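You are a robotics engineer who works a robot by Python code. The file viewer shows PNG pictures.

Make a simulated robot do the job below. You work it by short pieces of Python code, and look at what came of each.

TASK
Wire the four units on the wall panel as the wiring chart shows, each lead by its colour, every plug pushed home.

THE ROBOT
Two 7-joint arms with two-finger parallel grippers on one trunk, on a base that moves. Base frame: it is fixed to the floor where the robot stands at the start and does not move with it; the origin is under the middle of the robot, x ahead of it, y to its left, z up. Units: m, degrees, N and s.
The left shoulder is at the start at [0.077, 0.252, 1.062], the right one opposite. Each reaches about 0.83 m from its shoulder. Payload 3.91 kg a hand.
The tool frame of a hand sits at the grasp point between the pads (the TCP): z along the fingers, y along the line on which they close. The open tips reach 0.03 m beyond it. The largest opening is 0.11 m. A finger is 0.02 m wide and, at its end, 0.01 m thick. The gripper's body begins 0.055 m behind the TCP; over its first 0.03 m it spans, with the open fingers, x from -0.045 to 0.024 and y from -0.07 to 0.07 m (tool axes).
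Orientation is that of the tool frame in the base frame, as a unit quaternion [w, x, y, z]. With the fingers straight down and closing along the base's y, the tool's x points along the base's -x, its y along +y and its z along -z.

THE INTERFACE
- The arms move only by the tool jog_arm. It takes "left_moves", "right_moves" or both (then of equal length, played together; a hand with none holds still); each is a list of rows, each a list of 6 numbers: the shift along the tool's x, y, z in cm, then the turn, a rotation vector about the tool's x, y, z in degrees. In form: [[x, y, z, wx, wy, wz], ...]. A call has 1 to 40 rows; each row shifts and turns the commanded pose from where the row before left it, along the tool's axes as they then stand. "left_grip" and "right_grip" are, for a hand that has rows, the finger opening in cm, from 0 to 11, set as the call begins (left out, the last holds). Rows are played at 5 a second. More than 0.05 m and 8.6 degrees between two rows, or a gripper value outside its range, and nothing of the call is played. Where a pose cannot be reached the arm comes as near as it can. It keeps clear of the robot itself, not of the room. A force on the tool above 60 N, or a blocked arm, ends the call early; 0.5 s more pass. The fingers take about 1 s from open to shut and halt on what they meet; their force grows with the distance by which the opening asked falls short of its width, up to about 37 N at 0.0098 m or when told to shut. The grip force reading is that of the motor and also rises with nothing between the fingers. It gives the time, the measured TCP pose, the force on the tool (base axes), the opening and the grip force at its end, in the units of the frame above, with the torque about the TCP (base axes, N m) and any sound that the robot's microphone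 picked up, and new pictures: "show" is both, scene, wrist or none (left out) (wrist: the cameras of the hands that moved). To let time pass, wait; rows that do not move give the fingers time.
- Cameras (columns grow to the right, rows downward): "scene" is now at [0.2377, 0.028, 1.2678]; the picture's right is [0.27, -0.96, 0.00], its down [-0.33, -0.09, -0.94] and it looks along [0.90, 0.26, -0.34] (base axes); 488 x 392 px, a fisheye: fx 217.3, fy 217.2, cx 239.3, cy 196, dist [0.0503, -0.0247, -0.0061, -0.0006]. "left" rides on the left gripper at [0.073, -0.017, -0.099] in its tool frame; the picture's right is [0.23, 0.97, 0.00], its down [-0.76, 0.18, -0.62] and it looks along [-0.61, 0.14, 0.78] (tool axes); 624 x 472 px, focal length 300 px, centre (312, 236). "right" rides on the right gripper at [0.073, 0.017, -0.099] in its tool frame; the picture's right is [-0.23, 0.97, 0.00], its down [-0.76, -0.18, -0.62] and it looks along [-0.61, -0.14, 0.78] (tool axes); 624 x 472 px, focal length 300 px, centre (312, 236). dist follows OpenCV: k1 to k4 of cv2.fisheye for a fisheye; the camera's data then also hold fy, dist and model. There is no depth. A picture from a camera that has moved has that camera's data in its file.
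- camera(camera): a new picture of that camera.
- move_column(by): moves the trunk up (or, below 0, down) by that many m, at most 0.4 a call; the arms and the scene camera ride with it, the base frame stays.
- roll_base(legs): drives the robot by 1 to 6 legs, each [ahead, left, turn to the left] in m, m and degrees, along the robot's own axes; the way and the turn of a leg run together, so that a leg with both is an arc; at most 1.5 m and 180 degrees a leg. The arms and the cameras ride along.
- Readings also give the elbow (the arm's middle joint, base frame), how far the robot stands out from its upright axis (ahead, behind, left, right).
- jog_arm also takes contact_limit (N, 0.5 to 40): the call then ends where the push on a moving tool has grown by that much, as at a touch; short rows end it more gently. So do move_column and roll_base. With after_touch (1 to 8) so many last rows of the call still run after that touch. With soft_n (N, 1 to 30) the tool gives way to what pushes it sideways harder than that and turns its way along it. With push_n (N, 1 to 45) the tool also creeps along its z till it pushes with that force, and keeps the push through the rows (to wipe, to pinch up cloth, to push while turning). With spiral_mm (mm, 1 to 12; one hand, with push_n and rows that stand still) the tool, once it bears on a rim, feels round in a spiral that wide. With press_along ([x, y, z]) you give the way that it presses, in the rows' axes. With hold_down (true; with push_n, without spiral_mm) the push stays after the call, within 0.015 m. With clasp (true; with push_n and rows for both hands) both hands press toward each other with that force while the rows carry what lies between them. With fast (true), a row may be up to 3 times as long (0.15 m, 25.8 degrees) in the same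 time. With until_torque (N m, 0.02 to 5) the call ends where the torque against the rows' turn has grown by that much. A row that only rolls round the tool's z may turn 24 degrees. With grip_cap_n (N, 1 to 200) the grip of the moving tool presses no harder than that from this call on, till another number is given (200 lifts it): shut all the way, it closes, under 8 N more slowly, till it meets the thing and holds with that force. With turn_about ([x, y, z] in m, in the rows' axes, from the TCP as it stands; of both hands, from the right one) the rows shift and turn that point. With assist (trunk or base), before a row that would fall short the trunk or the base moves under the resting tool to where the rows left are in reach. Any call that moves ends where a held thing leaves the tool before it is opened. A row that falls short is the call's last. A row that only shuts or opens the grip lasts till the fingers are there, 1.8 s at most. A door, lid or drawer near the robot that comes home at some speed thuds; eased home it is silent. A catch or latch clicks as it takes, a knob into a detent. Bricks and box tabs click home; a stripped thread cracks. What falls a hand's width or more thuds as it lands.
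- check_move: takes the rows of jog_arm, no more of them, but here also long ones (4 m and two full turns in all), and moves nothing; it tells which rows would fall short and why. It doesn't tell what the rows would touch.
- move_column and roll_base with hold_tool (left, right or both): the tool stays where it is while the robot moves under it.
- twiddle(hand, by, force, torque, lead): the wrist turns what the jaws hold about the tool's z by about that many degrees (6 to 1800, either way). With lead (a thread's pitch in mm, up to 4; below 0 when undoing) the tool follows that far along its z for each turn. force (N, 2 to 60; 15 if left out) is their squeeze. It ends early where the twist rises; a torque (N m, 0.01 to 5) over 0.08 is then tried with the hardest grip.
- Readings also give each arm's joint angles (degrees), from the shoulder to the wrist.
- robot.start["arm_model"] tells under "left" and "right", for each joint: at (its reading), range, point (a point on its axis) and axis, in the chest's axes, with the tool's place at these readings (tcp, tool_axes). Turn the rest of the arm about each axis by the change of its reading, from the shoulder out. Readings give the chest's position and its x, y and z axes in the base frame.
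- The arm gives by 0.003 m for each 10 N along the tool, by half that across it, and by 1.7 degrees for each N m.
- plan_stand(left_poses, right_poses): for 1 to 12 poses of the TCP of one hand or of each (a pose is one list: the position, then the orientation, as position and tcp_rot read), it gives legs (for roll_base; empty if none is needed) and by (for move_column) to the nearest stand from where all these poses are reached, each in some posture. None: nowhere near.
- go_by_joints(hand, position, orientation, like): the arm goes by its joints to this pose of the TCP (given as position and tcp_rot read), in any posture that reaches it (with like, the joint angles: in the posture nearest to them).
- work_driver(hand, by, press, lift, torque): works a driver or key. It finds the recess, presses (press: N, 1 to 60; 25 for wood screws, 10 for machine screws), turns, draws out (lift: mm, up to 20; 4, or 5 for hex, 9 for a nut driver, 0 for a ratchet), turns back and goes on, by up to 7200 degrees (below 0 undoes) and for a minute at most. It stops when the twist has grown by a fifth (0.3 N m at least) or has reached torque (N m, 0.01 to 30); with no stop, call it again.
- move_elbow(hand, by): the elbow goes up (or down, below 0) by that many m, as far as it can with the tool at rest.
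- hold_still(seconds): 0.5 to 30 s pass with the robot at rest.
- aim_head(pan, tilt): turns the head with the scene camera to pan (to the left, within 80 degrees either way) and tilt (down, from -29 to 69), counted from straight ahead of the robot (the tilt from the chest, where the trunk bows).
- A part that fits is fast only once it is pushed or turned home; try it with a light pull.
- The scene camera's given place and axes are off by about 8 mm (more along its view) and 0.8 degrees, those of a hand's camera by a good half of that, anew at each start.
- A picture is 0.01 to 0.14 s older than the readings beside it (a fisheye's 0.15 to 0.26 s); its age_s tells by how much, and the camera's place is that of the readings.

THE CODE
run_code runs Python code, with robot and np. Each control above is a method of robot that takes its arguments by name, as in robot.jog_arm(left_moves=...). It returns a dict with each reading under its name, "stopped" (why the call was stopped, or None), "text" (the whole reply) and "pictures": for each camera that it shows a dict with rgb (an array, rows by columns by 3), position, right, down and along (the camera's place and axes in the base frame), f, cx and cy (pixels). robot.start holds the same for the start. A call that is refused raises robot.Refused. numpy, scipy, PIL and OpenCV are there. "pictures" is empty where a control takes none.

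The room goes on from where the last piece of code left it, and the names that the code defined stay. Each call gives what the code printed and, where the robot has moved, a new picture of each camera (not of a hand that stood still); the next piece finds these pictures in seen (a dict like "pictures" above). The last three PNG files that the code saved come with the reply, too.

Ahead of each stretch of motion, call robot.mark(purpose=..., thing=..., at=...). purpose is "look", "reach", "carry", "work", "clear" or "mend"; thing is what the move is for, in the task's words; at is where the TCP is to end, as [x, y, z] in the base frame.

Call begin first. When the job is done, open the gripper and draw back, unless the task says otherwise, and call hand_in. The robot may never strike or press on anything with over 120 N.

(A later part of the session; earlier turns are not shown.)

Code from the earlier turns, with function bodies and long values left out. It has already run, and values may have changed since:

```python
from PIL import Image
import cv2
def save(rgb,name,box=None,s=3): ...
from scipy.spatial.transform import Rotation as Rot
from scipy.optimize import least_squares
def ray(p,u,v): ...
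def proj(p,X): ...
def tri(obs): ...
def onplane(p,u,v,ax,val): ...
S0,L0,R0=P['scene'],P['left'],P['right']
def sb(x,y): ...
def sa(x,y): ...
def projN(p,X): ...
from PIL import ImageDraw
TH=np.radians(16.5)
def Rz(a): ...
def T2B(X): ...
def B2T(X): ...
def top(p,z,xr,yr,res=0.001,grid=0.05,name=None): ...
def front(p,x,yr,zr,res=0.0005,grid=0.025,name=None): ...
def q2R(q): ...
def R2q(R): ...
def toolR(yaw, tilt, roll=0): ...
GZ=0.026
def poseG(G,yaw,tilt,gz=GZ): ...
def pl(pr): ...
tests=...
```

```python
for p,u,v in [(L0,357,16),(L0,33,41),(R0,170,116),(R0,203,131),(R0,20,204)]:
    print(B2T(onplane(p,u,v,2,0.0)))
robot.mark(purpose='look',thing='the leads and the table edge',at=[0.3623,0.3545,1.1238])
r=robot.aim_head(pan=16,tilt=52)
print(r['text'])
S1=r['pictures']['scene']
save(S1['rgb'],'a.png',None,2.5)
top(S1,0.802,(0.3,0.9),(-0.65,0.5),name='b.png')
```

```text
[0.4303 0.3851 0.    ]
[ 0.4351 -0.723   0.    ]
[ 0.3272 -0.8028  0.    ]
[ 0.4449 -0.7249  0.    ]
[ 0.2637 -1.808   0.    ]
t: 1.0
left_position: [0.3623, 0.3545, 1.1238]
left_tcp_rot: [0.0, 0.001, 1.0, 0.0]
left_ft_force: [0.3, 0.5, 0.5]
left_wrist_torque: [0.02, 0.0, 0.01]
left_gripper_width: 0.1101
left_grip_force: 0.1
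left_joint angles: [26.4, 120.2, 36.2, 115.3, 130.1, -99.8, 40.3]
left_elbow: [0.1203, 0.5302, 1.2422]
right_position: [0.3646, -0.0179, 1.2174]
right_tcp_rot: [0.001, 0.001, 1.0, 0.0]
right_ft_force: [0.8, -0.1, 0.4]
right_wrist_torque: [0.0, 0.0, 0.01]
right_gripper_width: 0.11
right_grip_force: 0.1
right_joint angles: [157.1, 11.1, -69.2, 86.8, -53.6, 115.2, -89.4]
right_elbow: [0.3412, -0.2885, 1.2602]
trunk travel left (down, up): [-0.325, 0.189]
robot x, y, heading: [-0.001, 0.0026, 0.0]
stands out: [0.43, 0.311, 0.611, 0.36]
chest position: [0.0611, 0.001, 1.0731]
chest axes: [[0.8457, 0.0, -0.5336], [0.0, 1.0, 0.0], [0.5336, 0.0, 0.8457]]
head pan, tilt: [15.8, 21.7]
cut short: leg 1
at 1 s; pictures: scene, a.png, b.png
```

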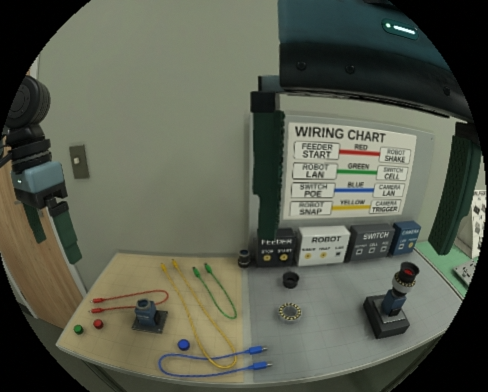

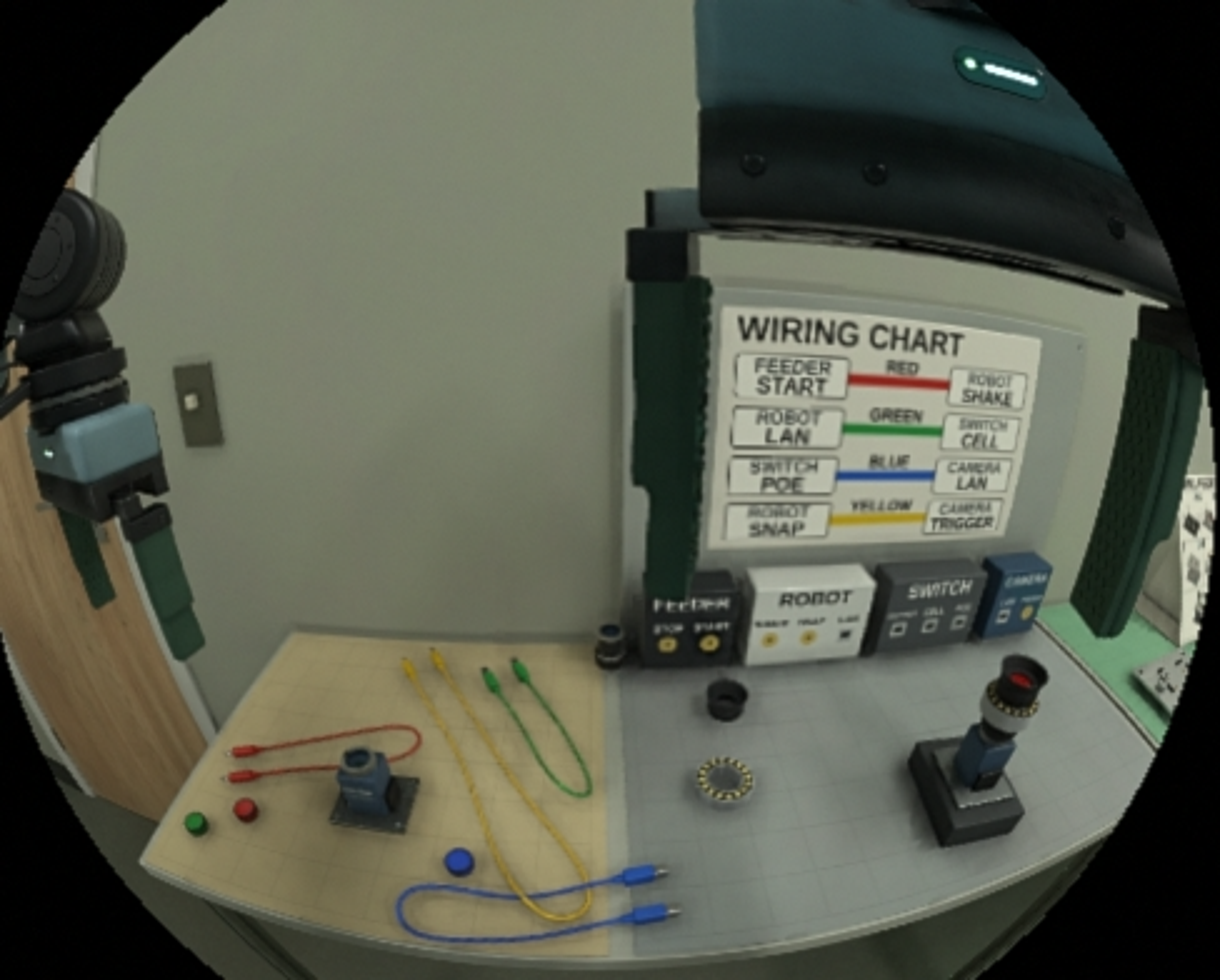

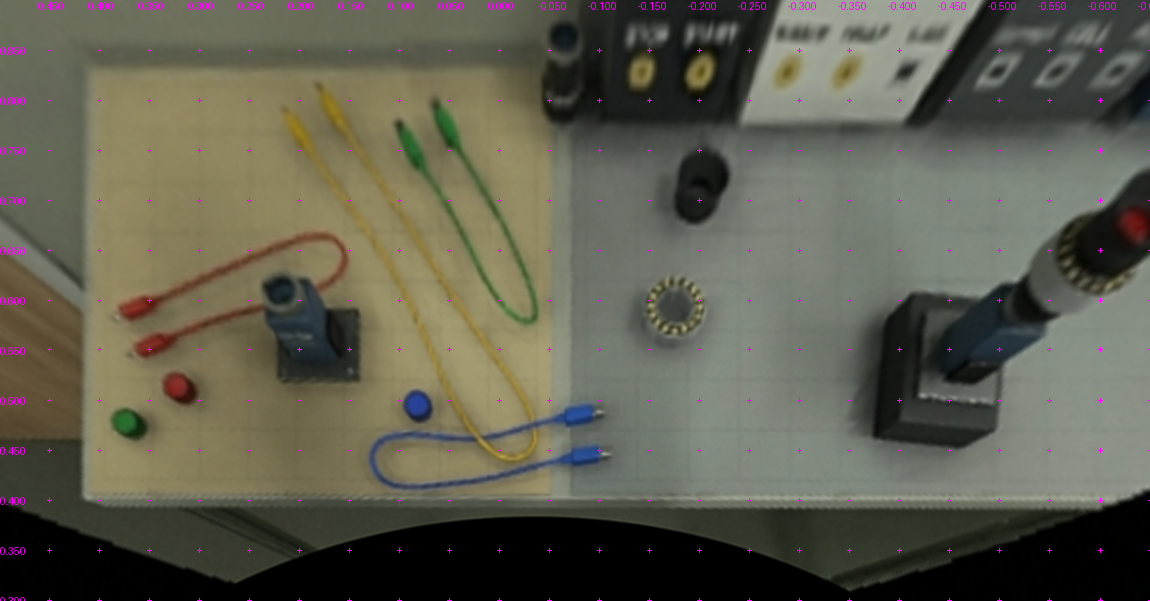

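```python
from scipy.spatial.transform import Slerp
ST=dict(r)
LOG=[]   # (cam, picture, tcp pos, tcp R)
def cur(h,s=None):
    s=s or ST; return np.array(s[h+'_position']),q2R(s[h+'_tcp_rot'])
def curG(h,s=None,gz=GZ):
    p,R=cur(h,s); G=B2T(p+R[:,2]*gz); Rt=Rz(-TH)@R
    yaw=np.degrees(np.arctan2(-Rt[0,1],Rt[1,1])); R0_=Rz(-np.radians(yaw))@Rt
    return G,round(yaw,1),round(np.degrees(np.arctan2(R0_[0,2],-R0_[2,2])),1),round(np.degrees(np.arcsin(Rt[2,1])),1)
def baseT(s=None):
    s=s or ST; x,y,hd=s['robot x, y, heading']; return B2T([x,y,0])[:2],hd-np.degrees(TH)
def dense(wps,blend=0.05,vmax=0.04,wmax=7.0):
    # wps: list of (pos,R[,speed factor]); returns dense samples with cumulative time in rows
    ps=[np.array(w[0],float) for w in wps]; Rs=Rot.from_matrix([w[1] for w in wps])
    n=len(wps); sp=[w[2] if len(w)>2 else 1.0 for w in wps]
    sl=Slerp(np.arange(n),Rs); U=np.linspace(0,n-1,(n-1)*200+1)
    Pp=np.stack([np.interp(U,np.arange(n),[p[k] for p in ps]) for k in range(3)],1); Ur=U.copy()
    for i in range(1,n-1):
        l0=np.linalg.norm(ps[i]-ps[i-1]); l1=np.linalg.norm(ps[i+1]-ps[i])
        b=min(blend,0.5*l0,0.5*l1)
        if b<1e-5: continue
        a0=b/l0;a1=b/l1; m=(U>=i-a0)&(U<=i+a1)
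        t=(U[m]-(i-a0))/(a0+a1); A=ps[i]+(ps[i-1]-ps[i])*a0; B=ps[i]+(ps[i+1]-ps[i])*a1
        Pp[m]=((1-t)**2)[:,None]*A+(2*t*(1-t))[:,None]*ps[i]+(t**2)[:,None]*B
        Ur[m]=(1-t)**2*(i-a0)+2*t*(1-t)*i+t**2*(i+a1)
    RR=sl(np.clip(Ur,0,n-1))
    dp=np.linalg.norm(np.diff(Pp,axis=0),axis=1); da=np.degrees((RR[:-1].inv()*RR[1:]).magnitude())
    f=np.array([sp[min(int(u)+1,n-1)] for u in U[:-1]])
    dt=np.maximum(dp/vmax,da/wmax)/f+1e-9
    return Pp,RR,np.concatenate([[0],np.cumsum(dt)])
def ease(N,ramp=2.5):
    t=np.linspace(0,N,N*20+1); v=np.minimum(1,np.minimum(t+0.25,N-t+0.25)/ramp); s=np.concatenate([[0],np.cumsum((v[1:]+v[:-1])/2)])
    return (s/s[-1])[::20]
def nrows(D): return max(2,int(np.ceil(D[2][-1]+2.2)))
def sample(D,N):
    Pp,RR,T=D; s=ease(N)*T[-1]
    Pq=np.stack([np.interp(s,T,Pp[:,k]) for k in range(3)],1)
    Rq=Slerp(T,RR)(np.clip(s,0,T[-1])).as_matrix()
    return list(zip(Pq,Rq))
def torows(poses):
    rows=[]
    for (p0,Ra),(p1,Rb) in zip(poses[:-1],poses[1:]):
        rows.append([float(x) for x in np.r_[Ra.T@(p1-p0)*100,np.degrees(Rot.from_matrix(Ra.T@Rb).as_rotvec())]])
    return rows
def plan(left=None,right=None,N=None,start=None,**kw):
    Ds={h:dense([(start or {}).get(h) or cur(h)]+w,**kw) for h,w in (('left',left),('right',right)) if w}
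    N=N or max(nrows(D) for D in Ds.values())
    return {h+'_moves':torows(sample(D,N)) for h,D in Ds.items()}
def brief(r,hs=('left','right')):
    print('t',r['t'],'stopped',r['stopped'],'base',baseT(r),'chest',r['chest position'])
    for h in hs:
        print(' ',h,'G',curG(h,r),'w',r[h+'_gripper_width'],'gf',r[h+'_grip_force'],'F(T)',B2T(r[h+'_ft_force']).round(1),'Tq',B2T(r[h+'_wrist_torque']).round(2),'\n     q',r[h+'_joint angles'],'elbowT',B2T(r[h+'_elbow']).round(3))
    known=('t','stopped','text','pictures','trunk travel left (down, up)','robot x, y, heading','stands out','chest position','chest axes','head pan, tilt')
    for k,v in r.items():
        if k not in known and not any(k==h+'_'+s for h in('left','right') for s in('position','tcp_rot','ft_force','wrist_torque','gripper_width','grip_force','joint angles','elbow')): print('  *',k,':',v)
def upd(r,hs=('left','right')):
    global ST
    ST=r; brief(r,hs); return r
def snap(h):
    p=robot.camera(camera=h)['pictures'][h]
    if h!='scene': p['tcp']=cur(h)
    p['cam']=h; LOG.append(p); p['id']=len(LOG)-1; return p
for h,p in (('left',L0),('right',R0)): p['tcp']=cur(h,robot.start); p['cam']=h; LOG.append(p); p['id']=len(LOG)-1
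# arm model
AM=robot.start['arm_model']
def fk(h,q):
    m=AM[h]; R=np.eye(3); t=np.zeros(3); pts=[];axs=[]
    for i in range(7):
        a=np.array(m['axis'][i]);a/=np.linalg.norm(a);p=np.array(m['point'][i])
        pts.append(R@p+t);axs.append(R@a)
        Ri=Rot.from_rotvec(a*np.radians(q[i]-m['at'][i])).as_matrix()
        t=R@(p-Ri@p)+t; R=R@Ri
    return R@np.array(m['tcp'])+t,R@np.array(m['tool_axes']).T,np.array(pts),np.array(axs)
def chest(s=None):
    s=s or ST; return np.array(s['chest position']),np.array(s['chest axes']).T
for h in('left','right'):
    c,C=chest(); p,R,pts,_=fk(h,ST[h+'_joint angles']); print(c+C@p,(C@R).round(2),c+C@pts[3],c+C@pts[5])
def asif(pr,bT,hd=0):
    # pose as it would be relative to the robot if the base stood at bT (table frame)
    x,y,h0=ST['robot x, y, heading']; b=T2B([bT[0],bT[1],0]); M=Rz(np.radians(h0)-TH-np.radians(hd))
    return (M@(pr[0]-b)+[x,y,0],M@pr[1])+tuple(pr[2:])
def chk(left=None,right=None):
    kw={}
    for h,w in(('left',left),('right',right)):
        if w: kw[h+'_moves']=torows([cur(h)]+[x[:2] for x in w])
    o=robot.check_move(**kw); print(o['text']); return o
bT=(0.11,0.03)
chk(right=[asif(p,bT) for p in [poseG([.5,-.085,.92],-80,15),poseG([.487,-.085,.807],-80,15),poseG([.53,-.02,.84],-30,15),poseG([.57,.045,.81],20,15),poseG([.6,.045,.92],20,15),poseG([.775,.052,.88],25,15),poseG([.775,.052,.807],25,15)]])
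chk(left=[asif(p,bT) for p in [poseG([.6,.3,1.0],20,15),poseG([.757,.086,.9],25,15),poseG([.757,.086,.807],25,15)]])
```

```text
[0.3638 0.3552 1.1233] [[-1.  0.  0.]
 [ 0.  1. -0.]
 [-0. -0. -1.]] [0.1207 0.5317 1.2417] [0.3638 0.3553 1.3133]
[ 0.3656 -0.017   1.2175] [[-1. -0.  0.]
 [-0.  1. -0.]
 [-0. -0. -1.]] [ 0.3444 -0.2875  1.2609] [ 0.3655 -0.0167  1.4075]
every row is in reach
left hand would fall short: row 2, 3 (row 2: joint 2 at its end (1 is at the shoulder); short by 0.141 m and 3.0 degrees; another posture of the arm reaches the last pose; with assist the robot looks for a place from which the rows are in reach)
at 1 s; pictures: scene
```

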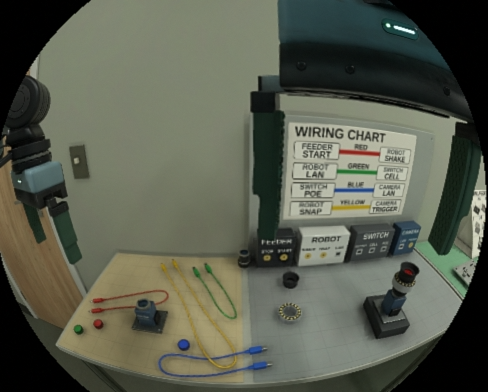

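```python
def ik(h,pr,q0,bT=None,elz=None,iters=150,chestP=None):
    if bT is not None: pr=asif(pr,bT)
    c,C=chestP or chest(); pt=C.T@(pr[0]-c); Rt=C.T@pr[1]
    rg=np.array(AM[h]['range']); q0=np.clip(q0,rg[:,0]+1e-3,rg[:,1]-1e-3)
    def f(q):
        p,R,pts,_=fk(h,q)
        e=list((p-pt)*1000)+list(Rot.from_matrix(Rt.T@R).as_rotvec()*300)+list((q-q0)*0.003)
        if elz is not None: e.append(((c+C@pts[3])[2]-elz)*30)
        return np.array(e)
    s=least_squares(f,q0,bounds=(rg[:,0],rg[:,1]),max_nfev=iters)
    p,R,pts,_=fk(h,s.x)
    return s.x,np.linalg.norm(s.fun[:6]),c+C@pts[3]
qL=np.array([130,20,-70,80,-50,100,-89.]) 
for h,q0 in (('right',np.array(ST['right_joint angles'])),):
    for elz in (1.0,1.1,1.2): print(h,elz,*[np.round(x,2) for x in ik(h,poseG([.775,.052,.807],25,15),q0,(0.11,0.03),elz)])
rng=np.random.default_rng(0)
rg=np.array(AM['left']['range'])
for elz in (1.05,1.15):
    sols=[]
    for i in range(14):
        q,e,el=ik('left',poseG([.757,.086,.807],25,15),rng.uniform(rg[:,0],rg[:,1]),(0.11,0.03),elz,60)
        if e<1 and not any(np.abs(q-s).max()<8 for s in sols): sols.append(q); print(elz,q.round(0),round(e,2),el.round(2))
```

```text
right 1.0 [ 110.24    0.83  -75.8    55.98 -114.87   81.33 -151.81] 0.0 [ 0.41 -0.23  1.  ]
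right 1.1 [ 131.21   -1.9  -118.88   55.99  -73.01   58.56 -150.15] 0.0 [ 0.41 -0.21  1.1 ]
right 1.2 [ 142.01  -11.9  -147.     56.03  -37.08   45.53 -161.61] 0.07 [ 0.39 -0.17  1.15]
1.05 [121.  10. -96.  68.  76. -82.  86.] 0.0 [0.41 0.28 1.05]
1.05 [ 121.   10.  -96.   68. -104.   82.  -94.] 0.0 [0.41 0.28 1.05]
1.05 [  81.  -23.   -7.   68.  159.  109. -143.] 0.17 [0.33 0.12 0.89]
1.15 [ 139.    2. -129.   68.  106.  -61.   85.] 0.08 [0.4  0.24 1.14]
1.15 [ 141.    0. -134.   68.  -69.   58.  -96.] 0.0 [0.4  0.23 1.15]
at 1 s; pictures: none, as the robot has not moved
```

```python
bT=(0.11,0.03)
tgt=poseG([.62,.28,1.02],20,15)
q1,e,el=ik('left',tgt,np.array([135,5,-120,68,102,-65,85.]),bT,1.15); print(q1.round(0),e,el)
q0=np.array(ST['left_joint angles']); c,C=chest()
for s in np.linspace(0,1,9):
    p,R,pts,_=fk('left',q0+(q1-q0)*s); print(round(s,2),B2T(c+C@p).round(3),B2T((C@R)[:,2]).round(2),B2T(c+C@pts[3]).round(3))
for G,y in (([.757,.086,.807],25),([.772,.203,.807],30),([.57,.045,.807],20)):
    print(*[np.round(x,2) for x in ik('left',poseG(G,y,15),q1,bT,1.12)])
for b in ((0.11,0.15),(0.11,0.25)):
  for h,G,q in (('left',[.552,.348,.807],q1),('right',[.59,.36,.807],np.array([131,0,-118,56,107,-58,-30.]))):
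    print(h,b,*[np.round(x,2) for x in ik(h,poseG(G,110,15),q,b,1.12)])
for h,G,q in (('left',[.76,-.369,.84],q1),('right',[.76,-.506,.84],np.array([131,0,-118,56,-73,58,-150.])),('left',[.76,-.56,.84],q1),('right',[.76,-.702,.84],np.array([131,0,-118,56,-73,58,-150.]))):
    print(h,G,*[np.round(x,2) for x in ik(h,poseG(G,0,15),q,(0.11,-0.42),1.15)])
```

```text
[ 143.   50.  -87.  111.   95. -101.   81.] 0.00016091943211213997 [0.2994 0.4873 1.1502]
0.0 [0.45  0.237 1.123] [-0. -0. -1.] [0.267 0.476 1.242]
0.12 [0.46  0.29  1.108] [ 0.04 -0.11 -0.99] [0.241 0.512 1.196]
0.25 [0.471 0.317 1.079] [ 0.05 -0.22 -0.97] [0.236 0.532 1.143]
0.38 [0.487 0.314 1.047] [ 0.04 -0.31 -0.95] [0.254 0.535 1.094]
0.5 [0.507 0.284 1.021] [ 0.02 -0.36 -0.93] [0.288 0.523 1.058]
0.62 [0.525 0.236 1.01 ] [ 0.   -0.35 -0.94] [0.333 0.497 1.045]
0.75 [0.538 0.181 1.012] [ 0.03 -0.28 -0.96] [0.377 0.462 1.058]
0.88 [0.546 0.132 1.024] [ 0.11 -0.15 -0.98] [0.411 0.423 1.095]
1.0 [0.553 0.097 1.045] [ 0.26  0.02 -0.97] [0.426 0.382 1.15 ]
[ 134.81    4.99 -121.27   68.38   98.15  -66.13   86.42] 0.0 [0.41 0.26 1.12]
[ 135.29   19.61 -121.56   74.23   94.45  -65.71   83.5 ] 0.0 [0.4  0.34 1.12]
[ 133.99   11.02 -109.99  109.7    81.48  -76.65  119.72] 0.0 [0.41 0.29 1.12]
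left (0.11, 0.15) [  96.85   38.04  -67.8   110.3    73.12 -115.    172.  ] 38.7 [0.34 0.44 0.95]
right (0.11, 0.15) [ 136.42  -22.24 -122.71   57.79  135.55  -56.25  -46.53] 0.0 [ 0.37 -0.1   1.12]
left (0.11, 0.25) [  98.59   20.91  -70.17   96.84   70.62 -115.    172.  ] 69.03 [0.38 0.35 0.94]
right (0.11, 0.25) [ 134.33   -1.41 -113.92   81.38  116.4   -56.28  -37.49] 0.0 [ 0.41 -0.22  1.12]
left [0.76, -0.369, 0.84] [ 140.25    7.61 -123.32   72.28  104.35  -59.93   59.9 ] 0.0 [0.4  0.27 1.15]
right [0.76, -0.506, 0.84] [ 140.44   12.63 -122.79   75.92  -77.89   59.9  -120.88] 0.0 [ 0.4  -0.3   1.15]
left [0.76, -0.56, 0.84] [121.   -23.   -91.14  29.11  77.91 -78.54  53.37] 10.27 [0.37 0.1  1.06]
right [0.76, -0.702, 0.84] [ 144.22   36.97 -128.14   84.03  -79.43   57.13 -137.95] 0.0 [ 0.34 -0.43  1.15]
at 1 s; pictures: none, as the robot has not moved
```

```python
tp=asif(tgt,bT)
robot.mark(purpose='reach',thing='the leads',at=[float(x) for x in tp[0]])
r=robot.go_by_joints(hand='left',position=[float(x) for x in tp[0]],orientation=R2q(tp[1]),like=[float(x) for x in q1]); upd(r)
def legto(bT,hd=0):
    x,y,h0=ST['robot x, y, heading']; b=T2B([bT[0],bT[1],0]); dh=np.degrees(TH)+hd-h0
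    d=Rz(-np.radians(h0+dh/2))@(b-[x,y,0]); a=np.radians(dh)/2
    k=1 if abs(a)<1e-6 else a/np.sin(a)
    return [float(d[0]*k),float(d[1]*k),float(dh)]
if r['stopped'] is None:
    leg=legto(bT); print(leg)
    robot.mark(purpose='reach',thing='the leads',at=[float(x) for x in tgt[0]])
    r=robot.roll_base(legs=[leg]); upd(r); print(r['stands out'])
    L1=snap('left');R1=snap('right')
```

```text
t 6.2 stopped None base (array([-0.0002,  0.0028]), np.float64(-16.5)) chest [0.0593, -0.0003, 1.075]
  left G (array([0.5595, 0.096 , 1.0204]), np.float64(3.4), np.float64(14.9), np.float64(0.1)) w 0.1101 gf 0.1 F(T) [-1.1 -0.7  0.4] Tq [-0.02  0.02  0.04] 
     q [145.6, 49.7, -89.9, 110.4, 95.7, -99.1, 80.1] elbowT [0.423 0.382 1.158]
  right G (array([ 0.3447, -0.1208,  1.1911]), np.float64(-16.6), np.float64(0.0), np.float64(0.0)) w 0.11 gf 0.0 F(T) [ 0.9  0.8 -0.8] Tq [ 0.01 -0.02  0.01] 
     q [157.2, 11.4, -69.8, 87.1, -53.4, 114.6, -89.6] elbowT [ 0.244 -0.374  1.265]
[0.10553775270575827, 0.042905249433464576, 16.5]
t 7.9 stopped None base (array([0.1109, 0.0268]), np.float64(-0.3999999999999986)) chest [0.1547, 0.0736, 1.0742]
  left G (array([0.6184, 0.2778, 1.0193]), np.float64(19.7), np.float64(14.7), np.float64(0.0)) w 0.1101 gf 0.1 F(T) [-0.  -0.4 -0.3] Tq [ 0.04  0.02 -0.04] 
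     q [145.6, 49.7, -89.9, 110.5, 95.8, -99.1, 80.1] elbowT [0.406 0.511 1.154]
  right G (array([0.4738, 0.0083, 1.1903]), np.float64(-0.1), np.float64(0.0), np.float64(0.1)) w 0.11 gf 0.0 F(T) [-0.  -0.4  0.2] Tq [-0.04  0.01  0.  ] 
     q [157.2, 11.4, -69.8, 87.1, -53.4, 114.6, -89.6] elbowT [ 0.45  -0.266  1.262]
[0.541, 0.311, 0.552, 0.36]
at 8 s; pictures: scene, right, left
```

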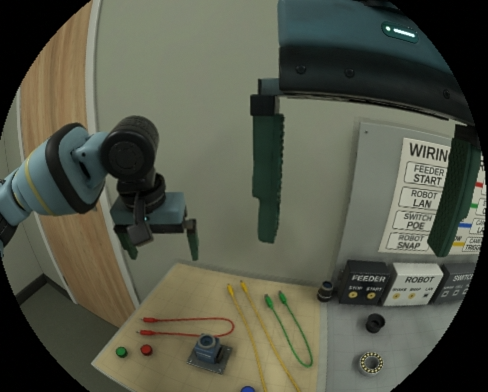

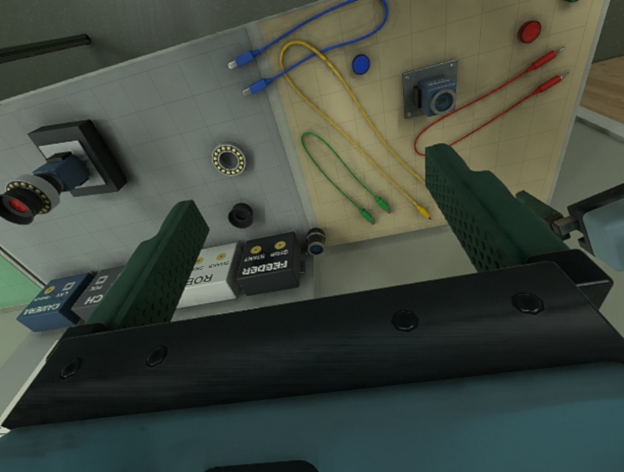

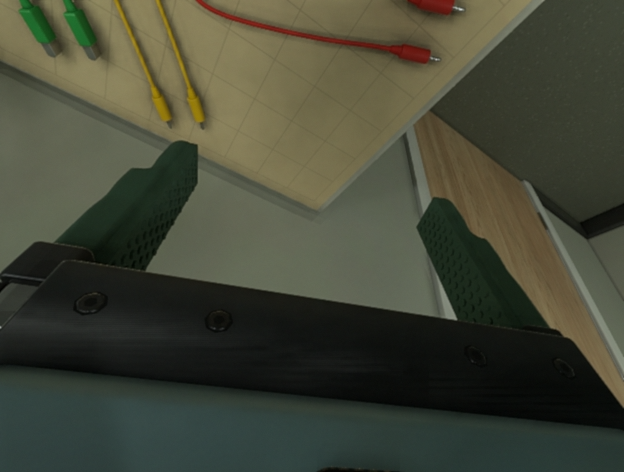

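```python
def go(left=None,right=None,lg=None,rg=None,hs=None,extra=None,check=True,**kw):
    a=plan(left,right,**kw)
    if check:
        o=robot.check_move(**a)
        if 'every row is in reach' not in o['text']: print('CHECK:',o['text']); return None
    if lg is not None: a['left_grip']=lg
    if rg is not None: a['right_grip']=rg
    print('rows',len(next(iter(a.values()))))
    r=robot.jog_arm(**a,**(extra or {}))
    return upd(r,hs or [h for h,w in(('left',left),('right',right)) if w])
def mark(purpose,thing,pr): robot.mark(purpose=purpose,thing=thing,at=[round(float(x),4) for x in pr[0]])
hov=poseG([.484,-.07,.872],-80,15)
mark('reach','the blue lead\'s plug that is threaded through the yellow lead',hov)
r=go(right=[poseG([.485,-.05,.98],-70,13),hov],rg=3.6)
r=robot.aim_head(pan=0,tilt=42); upd(r,[]); print(r['head pan, tilt'])
R2=snap('right'); S2=snap('scene')
save(R2['rgb'],'a.png',None,2); save(S2['rgb'],'b.png',None,2.5)
```

```text
rows 16
t 11.4 stopped None base (array([0.1112, 0.0268]), np.float64(-0.3999999999999986)) chest [0.1539, 0.073, 1.074]
  right G (array([ 0.4834, -0.0692,  0.8717]), np.float64(-79.9), np.float64(15.0), np.float64(-0.0)) w 0.0362 gf 0.0 F(T) [ 0.5  0.4 -0.6] Tq [0.01 0.04 0.01] 
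     q [144.8, 18.6, -108.5, 123.3, -77.3, 84.8, -1.3] elbowT [ 0.488 -0.305  1.182]
  * right joints allow a turn about the tool's z of : [180.0, -170.0]
t 12.6 stopped None base (array([0.1112, 0.0268]), np.float64(-0.3999999999999986)) chest [0.1538, 0.0731, 1.074]
[0.0, 42.0]
at 13 s; pictures: scene, right, a.png, b.png
```

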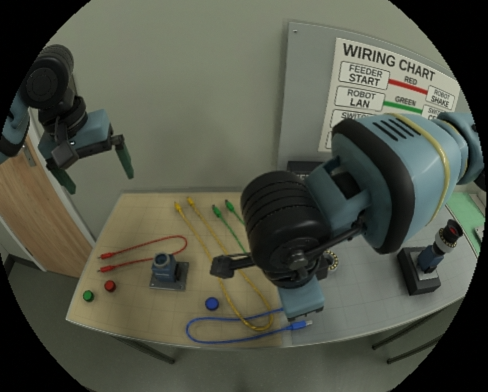

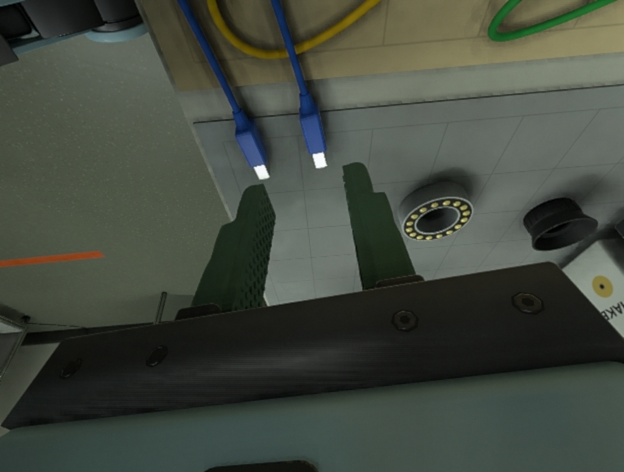

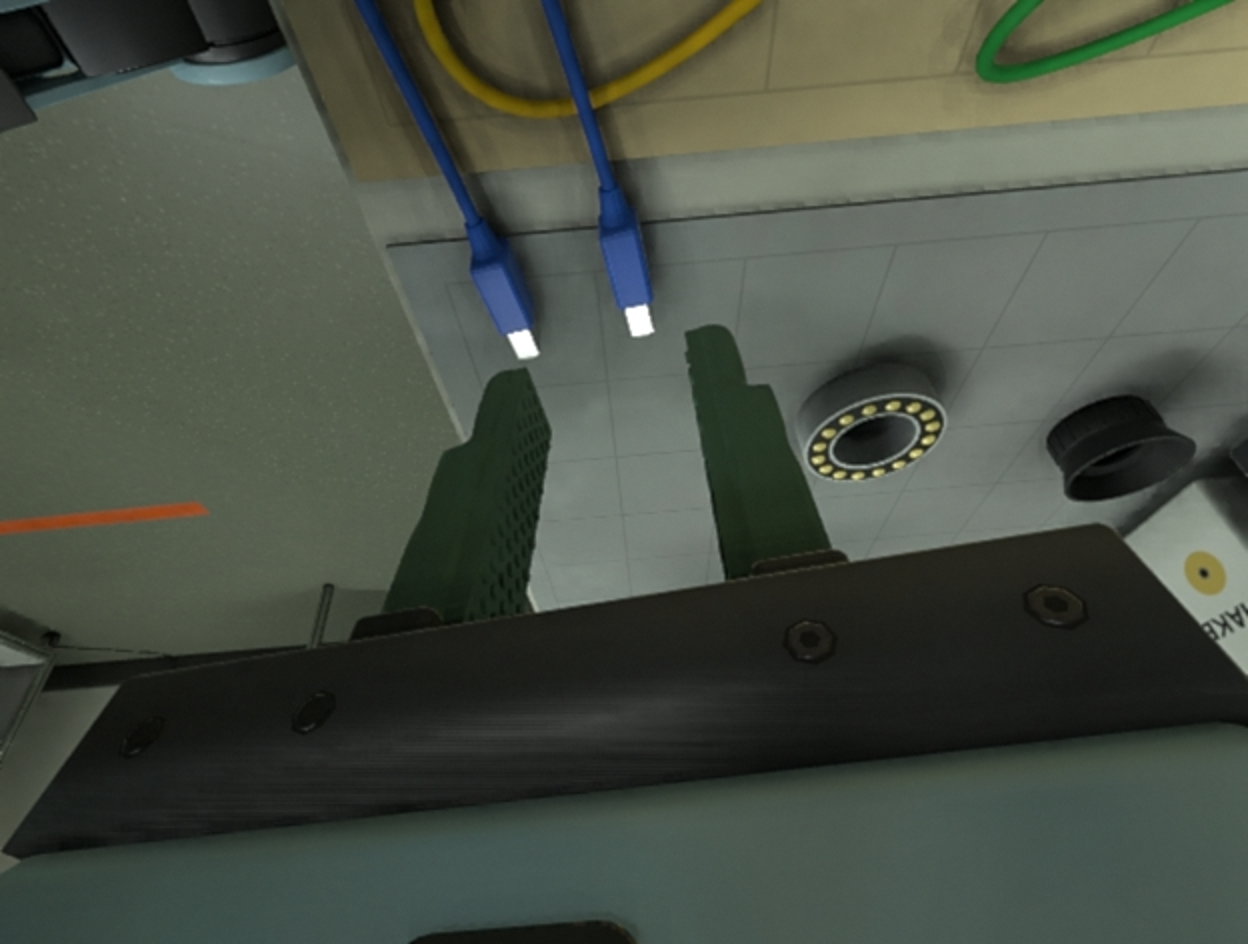

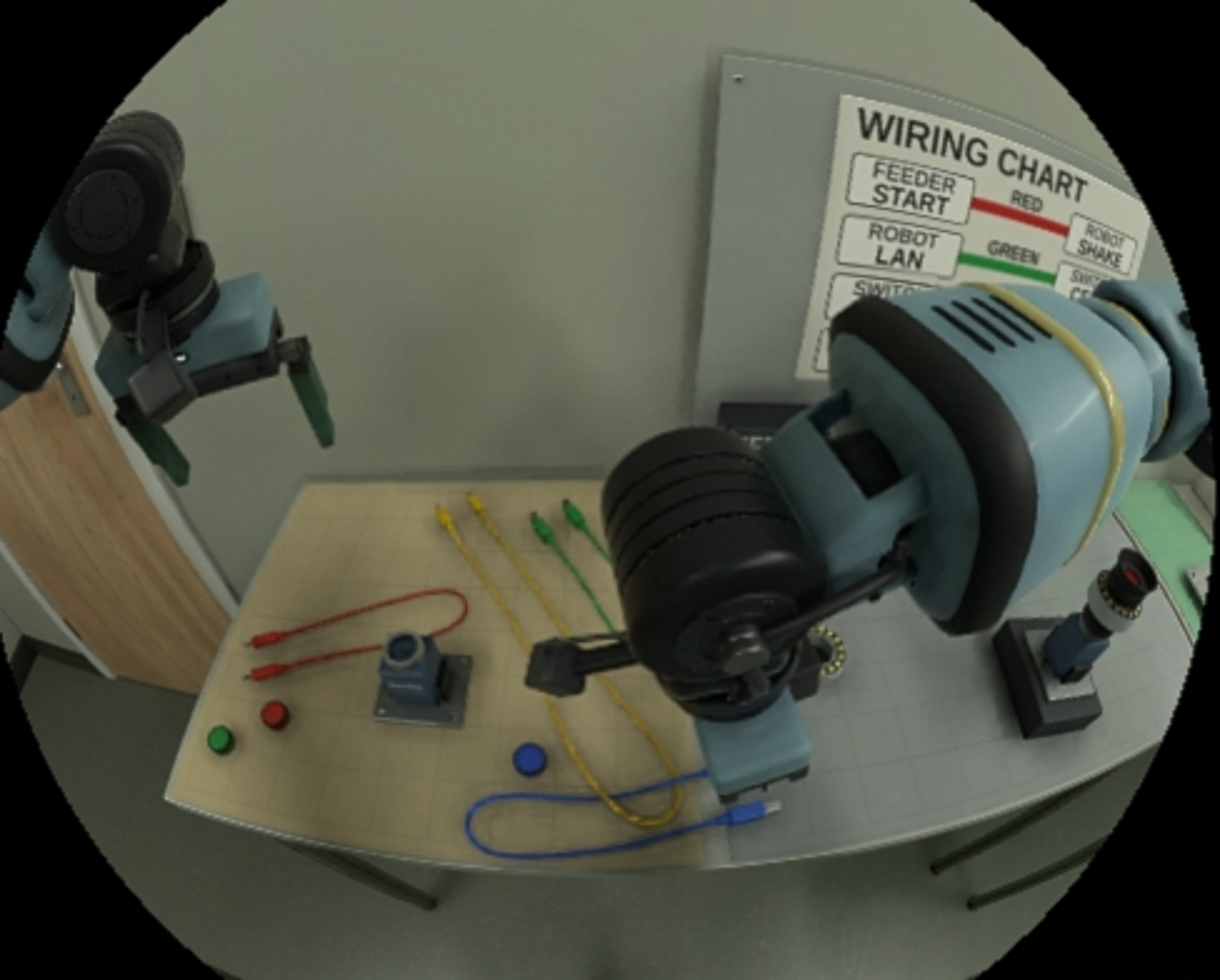

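```python
for p in (S0,S1): p['cam']='scene'; LOG.append(p); p['id']=len(LOG)-1
top(R2,0.800,(0.38,0.75),(-0.3,0.02),res=0.0004,name='a.png')
top(L1,0.800,(0.52,0.86),(0.0,0.44),res=0.0004,name='b.png')
top(R1,0.800,(0.38,0.86),(-0.75,0.44),res=0.0008,name='c.png')
print([(p['id'],p['cam']) for p in LOG])
```

```text
[(0, 'left'), (1, 'right'), (2, 'left'), (3, 'right'), (4, 'right'), (5, 'scene'), (6, 'scene'), (7, 'scene')]
at 13 s; pictures: a.png, b.png, c.png
```

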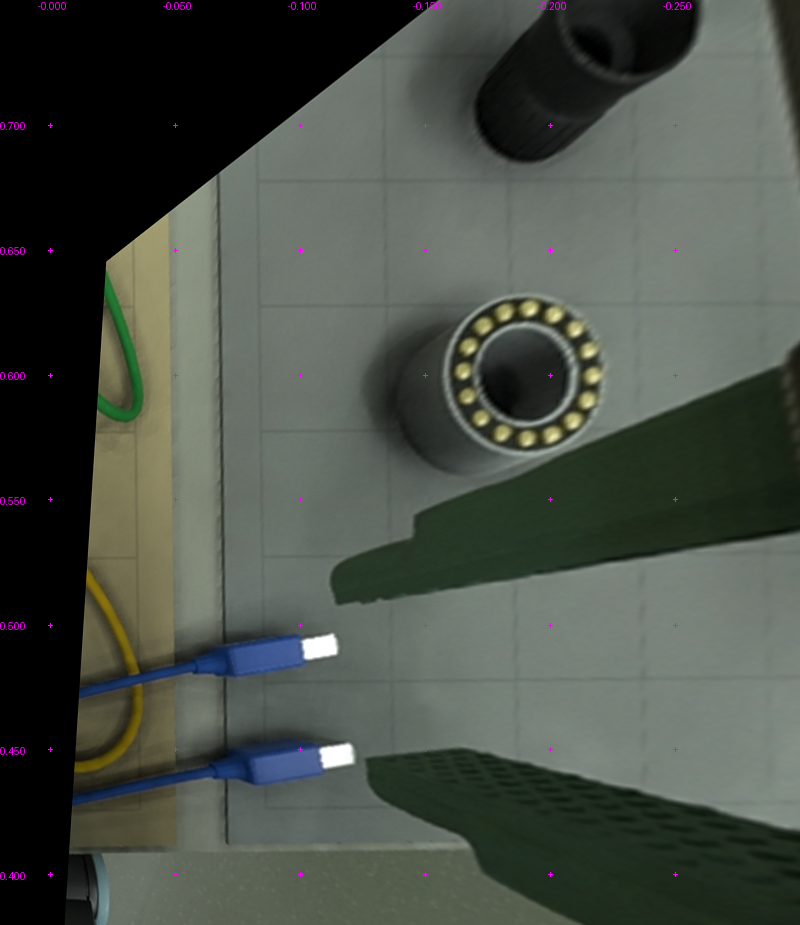

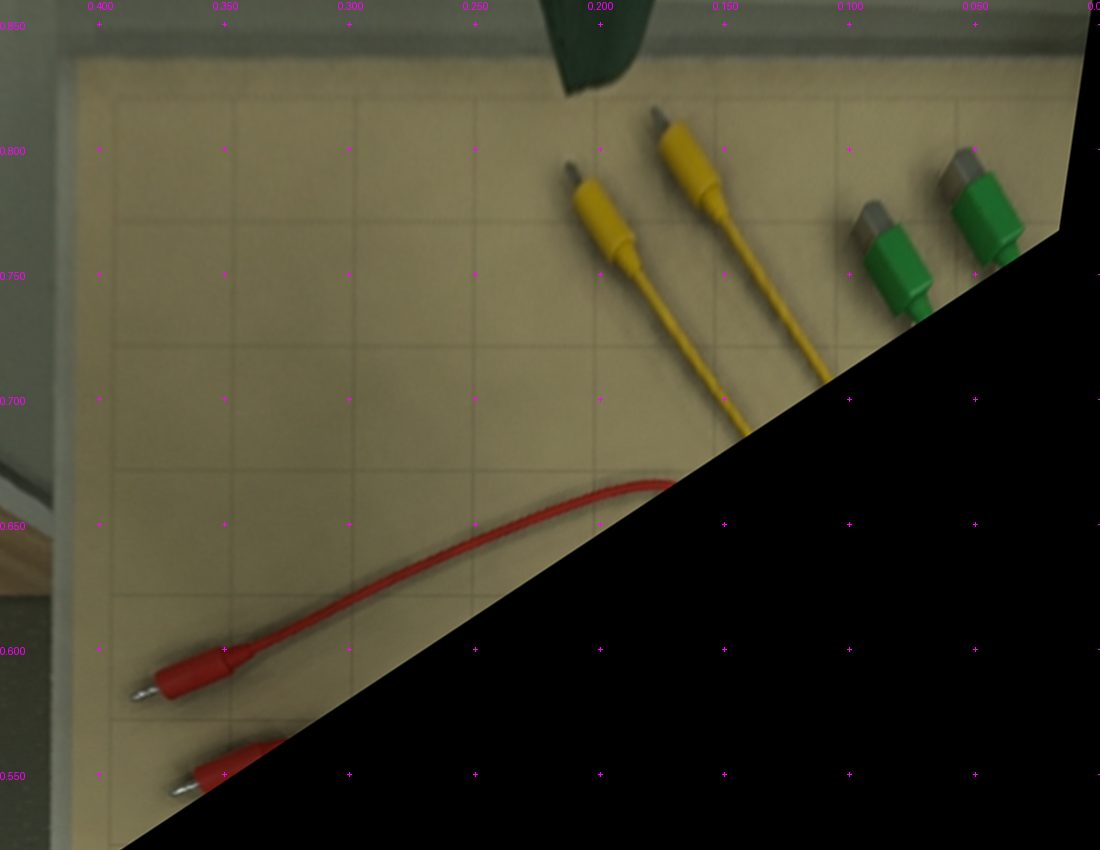

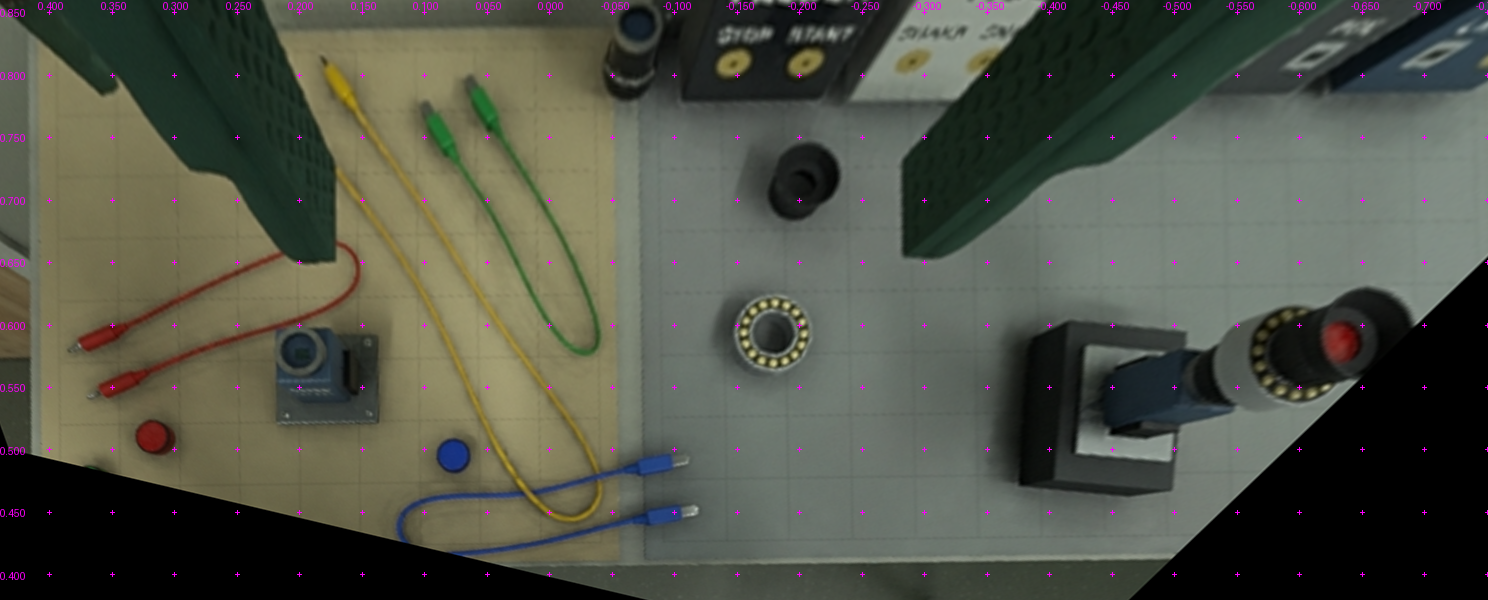

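```python
from scipy.ndimage import map_coordinates, gaussian_filter1d
CAL={c:np.zeros(6) for c in('left','right','scene')}   # shift (cam axes right,down,along), rotvec
GP=np.array([0.800,0.0,0.4235,0.0498,-0.036,0.048,-0.085,-0.0497])  # z,dang,x0,px,y0y,pyy,y0g,pyg
PE={}
def cc(p,cal=None,pe=None):
    c=(cal if cal is not None else CAL[p['cam']]).copy()
    if pe is not None: c=c+pe
    A=np.stack([p['right'],p['down'],p['along']],1); U,_,Vt=np.linalg.svd(A); A=U@Vt
    A2=A@Rot.from_rotvec(c[3:]).as_matrix()
    q=dict(p); q['position']=np.array(p['position'])+A@c[:3]; q['right'],q['down'],q['along']=A2.T; return q
def raysN(p,uv):
    xd=(uv[:,0]-p['cx'])/p['f']; yd=(uv[:,1]-p['cy'])/p.get('fy',p['f'])
    if p.get('model')=='fisheye':
        rd=np.hypot(xd,yd);k=p['dist'];th=rd.copy()
        for i in range(8): th-=(th*(1+k[0]*th**2+k[1]*th**4+k[2]*th**6+k[3]*th**8)-rd)/(1+3*k[0]*th**2+5*k[1]*th**4+7*k[2]*th**6+9*k[3]*th**8)
        d=np.stack([np.sin(th)*xd/rd,np.sin(th)*yd/rd,np.cos(th)],1)
    else: d=np.stack([xd,yd,np.ones_like(xd)],1)
    return d@np.stack([p['right'],p['down'],p['along']])
def segs(g):
    out=[]
    for m,(y0,py,ny) in enumerate(((g[4],g[5],9),(g[6],g[7],13))):
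        for i in range(9):
            for j in range(ny+1):
                if j<ny: out.append((0,m,i,np.array([g[2]+g[3]*i,y0+py*(j+.5)])))
                if i<8: out.append((1,m,j,np.array([g[2]+g[3]*(i+.5),y0+py*j])))
    return out
def detect(p0,win=0.009):
    p=cc(p0); img=np.asarray(p['rgb']).astype(float); H,W=img.shape[:2]; obs=[]
    a=np.arange(-win-0.004,win+0.004,0.00025); l=np.linspace(-0.016,0.016,25)
    for ax,m,k,c0 in segs(GP):
        X=np.zeros((len(a),len(l),3)); X[...,2]=GP[0]; X[...,ax]=c0[ax]+a[:,None]; X[...,1-ax]=c0[1-ax]+l[None,:]
        Wd=T2B(X@Rz(GP[1]).T); u,v=projN(p,Wd)
        if u.min()<2 or v.min()<2 or u.max()>W-3 or v.max()>H-3: continue
        col=np.stack([map_coordinates(img[...,ch],[v,u],order=1) for ch in range(3)],-1); g=col.mean(-1); mc=col.mean((0,1))
        if g.mean()<55 or g.std()/g.mean()>0.085: continue
        if m==0 and not(mc[0]>mc[2]*1.2 and mc[0]>mc[1]*.97): continue
        if m==1 and not(abs(mc[0]/mc[1]-.95)<.08 and abs(mc[2]/mc[1]-.98)<.08): continue
        n=len(a)//2; dl=np.array([u[n,-1]-u[n,0],v[n,-1]-v[n,0]]); dl/=np.linalg.norm(dl)
        dn=np.array([u[n+4,12]-u[n,12],v[n+4,12]-v[n,12]]); ppm=abs(dn[0]*dl[1]-dn[1]*dl[0])  # px per mm
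        if ppm<0.3: continue
        sg=max(0.6,0.9/ppm)*4; pr=np.log(g).mean(1); pr=pr-np.polyval(np.polyfit(a,pr,1),a)
        rs=gaussian_filter1d(pr,sg,order=2,mode='nearest')*sg**2
        ok=np.abs(a)<win; i=np.argmax(np.where(ok,rs,-9))
        oth=np.where(ok&(np.abs(np.arange(len(a))-i)>2.5*sg),rs,0).max()
        if rs[i]<0.005 or oth>0.5*rs[i] or not(ok[i-1] and ok[i+1]): continue
        ii=i+0.5*(rs[i-1]-rs[i+1])/(rs[i-1]-2*rs[i]+rs[i+1])
        obs.append((np.interp(ii,np.arange(len(a)),u[:,12]),np.interp(ii,np.arange(len(a)),v[:,12]),ax,m,k,ppm))
    return np.array(obs).reshape(-1,6)
PTS={}   # name -> list of (picture id,u,v)
EXTRA=[]
def calib(ids,win=0.009,verbose=True):
    global GP
    ob={i:detect(LOG[i],win) for i in ids}; cams=('left','right','scene'); names=list(PTS)
    X0=[tri([(cc(LOG[i]),u,v) for i,u,v in PTS[n]])[0] for n in names]
    def unpack(x): return {c:x[6*i:6*i+6] for i,c in enumerate(cams)},x[18:26],{i:x[26+6*k:32+6*k] for k,i in enumerate(ids)},x[26+6*len(ids):].reshape(-1,3)
    def f(x,parts=False):
        cal,g,pe,Xs=unpack(x); res=[];pp={}
        for c in cams: s=(0.006,0.014) if c=='scene' else (0.0035,0.008); res+=[cal[c][:3]/s[0],cal[c][3:]/s[1]]
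        Q={i:cc(LOG[i],cal[LOG[i]['cam']],pe[i]) for i in ids}
        for i in ids:
            res+=[pe[i][:3]/0.0005,pe[i][3:]/0.0012]; o=ob[i]
            if not len(o): continue
            q=Q[i]; d=raysN(q,o[:,:2]); X=q['position']+d*((g[0]-q['position'][2])/d[:,2])[:,None]; X=B2T(X)@Rz(g[1])
            e=np.where(o[:,2]==0,X[:,0]-(g[2]+g[3]*o[:,4]),X[:,1]-np.where(o[:,3]==0,g[4]+g[5]*o[:,4],g[6]+g[7]*o[:,4]))*1000*o[:,5]
            pp[i]=e; res.append(np.sign(e)*np.sqrt(np.log1p((e/0.5)**2))*0.5/0.4)
        for n,X in zip(names,Xs):
            e=np.concatenate([proj(Q[i],X)-[u,v] for i,u,v in PTS[n]]); pp[n]=e; res.append(e/0.7)
        for fn in EXTRA: res.append(fn(cal,g))
        return pp if parts else np.concatenate(res)
    x0=np.concatenate([CAL[c] for c in cams]+[GP]+[np.zeros(6*len(ids))]+X0)
    s=least_squares(f,x0,x_scale=1e-3,max_nfev=40); cal,g,pe,Xs=unpack(s.x)
    for c in cams: CAL[c]=cal[c].copy()
    GP=g.copy(); PE.update(pe)
    if verbose:
        sd=np.sqrt(np.diag(np.linalg.inv(s.jac.T@s.jac)))
        for k,c in enumerate(cams): print(c,(CAL[c][:3]*1000).round(1),np.degrees(CAL[c][3:]).round(2),'sd',(sd[6*k:6*k+3]*1000).round(1),np.degrees(sd[6*k+3:6*k+6]).round(2))
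        print('grid',GP,'ang',np.degrees(GP[1]),'sdz',sd[18]); pp=f(s.x,True)
        for i in ids:
            if i in pp: print(i,LOG[i]['cam'],len(pp[i]),'med',np.median(np.abs(pp[i])).round(2),(pe[i][:3]*1000).round(1),np.degrees(pe[i][3:]).round(2))
        for n,X in zip(names,Xs): print(n,B2T(X),pp[n].round(1))
calib(list(range(8)),0.009,False); calib(list(range(8)),0.005)
```

```text
left [-3.9  2.4  2.1] [-0.43  0.31 -0.22] sd [0.9 1.3 1.1] [0.1  0.11 0.09]
right [ 3.4  1.6 -0.2] [-0.34 -0.27  0.51] sd [0.6 1.2 1.1] [0.07 0.09 0.09]
scene [ 3.8 -0.7  9.1] [ 0.36 -0.48  0.15] sd [1.  1.5 1.1] [0.13 0.11 0.09]
grid [ 0.8054  0.0026  0.4301  0.0494 -0.037   0.0477 -0.0868 -0.05  ] ang 0.15063682071448561 sdz 0.0017283528314693166
0 left 96 med 0.06 [0.1 0.2 0. ] [-0.02  0.02 -0.02]
1 right 128 med 0.07 [-0.4  0.1  0.4] [-0.01 -0.05  0.04]
2 left 39 med 0.03 [-0.2 -0.2  0. ] [ 0.01 -0.01  0.01]
3 right 157 med 0.06 [ 0.7 -0.2 -0.5] [0.02 0.02 0.02]
4 right 29 med 0.11 [-0.2  0.1  0.1] [-0.02  0.02 -0.05]
5 scene 81 med 0.08 [-0.1 -0.3 -0.2] [ 0.03 -0.05 -0.04]
6 scene 84 med 0.11 [0.1 0.2 0.2] [-0.01  0.02  0.01]
7 scene 83 med 0.11 [0.1 0.2 0.1] [-0.02  0.02  0.02]
at 13 s; pictures: none, as the robot has not moved
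```

```python
TH=TH+GP[1]; GP[1]=0; print(np.degrees(TH))
def C_(p): return cc(p,None,PE.get(p['id']))
def zoom(p,box,s,name,pts=None):
    im=Image.fromarray(np.asarray(p['rgb']).astype(np.uint8)).crop(box); im=im.resize((im.width*s,im.height*s),Image.BICUBIC); d=ImageDraw.Draw(im)
    for u in range((box[0]+9)//10*10,box[2],10):
        x=(u-box[0]+.5)*s; d.line((x,0,x,6),fill=(255,0,255)); d.text((x-8,7),str(u),fill=(255,0,255))
    for v in range((box[1]+9)//10*10,box[3],10):
        y=(v-box[1]+.5)*s; d.line((0,y,6,y),fill=(255,0,255)); d.text((8,y-5),str(v),fill=(255,0,255))
    for L in pts or []:
        uv=[tuple((proj(C_(p),T2B(X))-box[:2]+.5)*s) for X in L]
        if len(uv)==1: d.ellipse((uv[0][0]-2,uv[0][1]-2,uv[0][0]+2,uv[0][1]+2),fill=(255,0,0))
        else: d.line(uv,fill=(255,0,0))
    if name: im.save(name)
    return im
zoom(R2,(220,80,350,190),9,'a.png')
zoom(L1,(10,0,220,135),6,'b.png')
top(C_(R2),0.812,(0.42,0.52),(-0.13,-0.03),res=0.0001,grid=0.01,name='c.png')
```

```text
16.65063682071449
at 13 s; pictures: a.png, b.png, c.png
```

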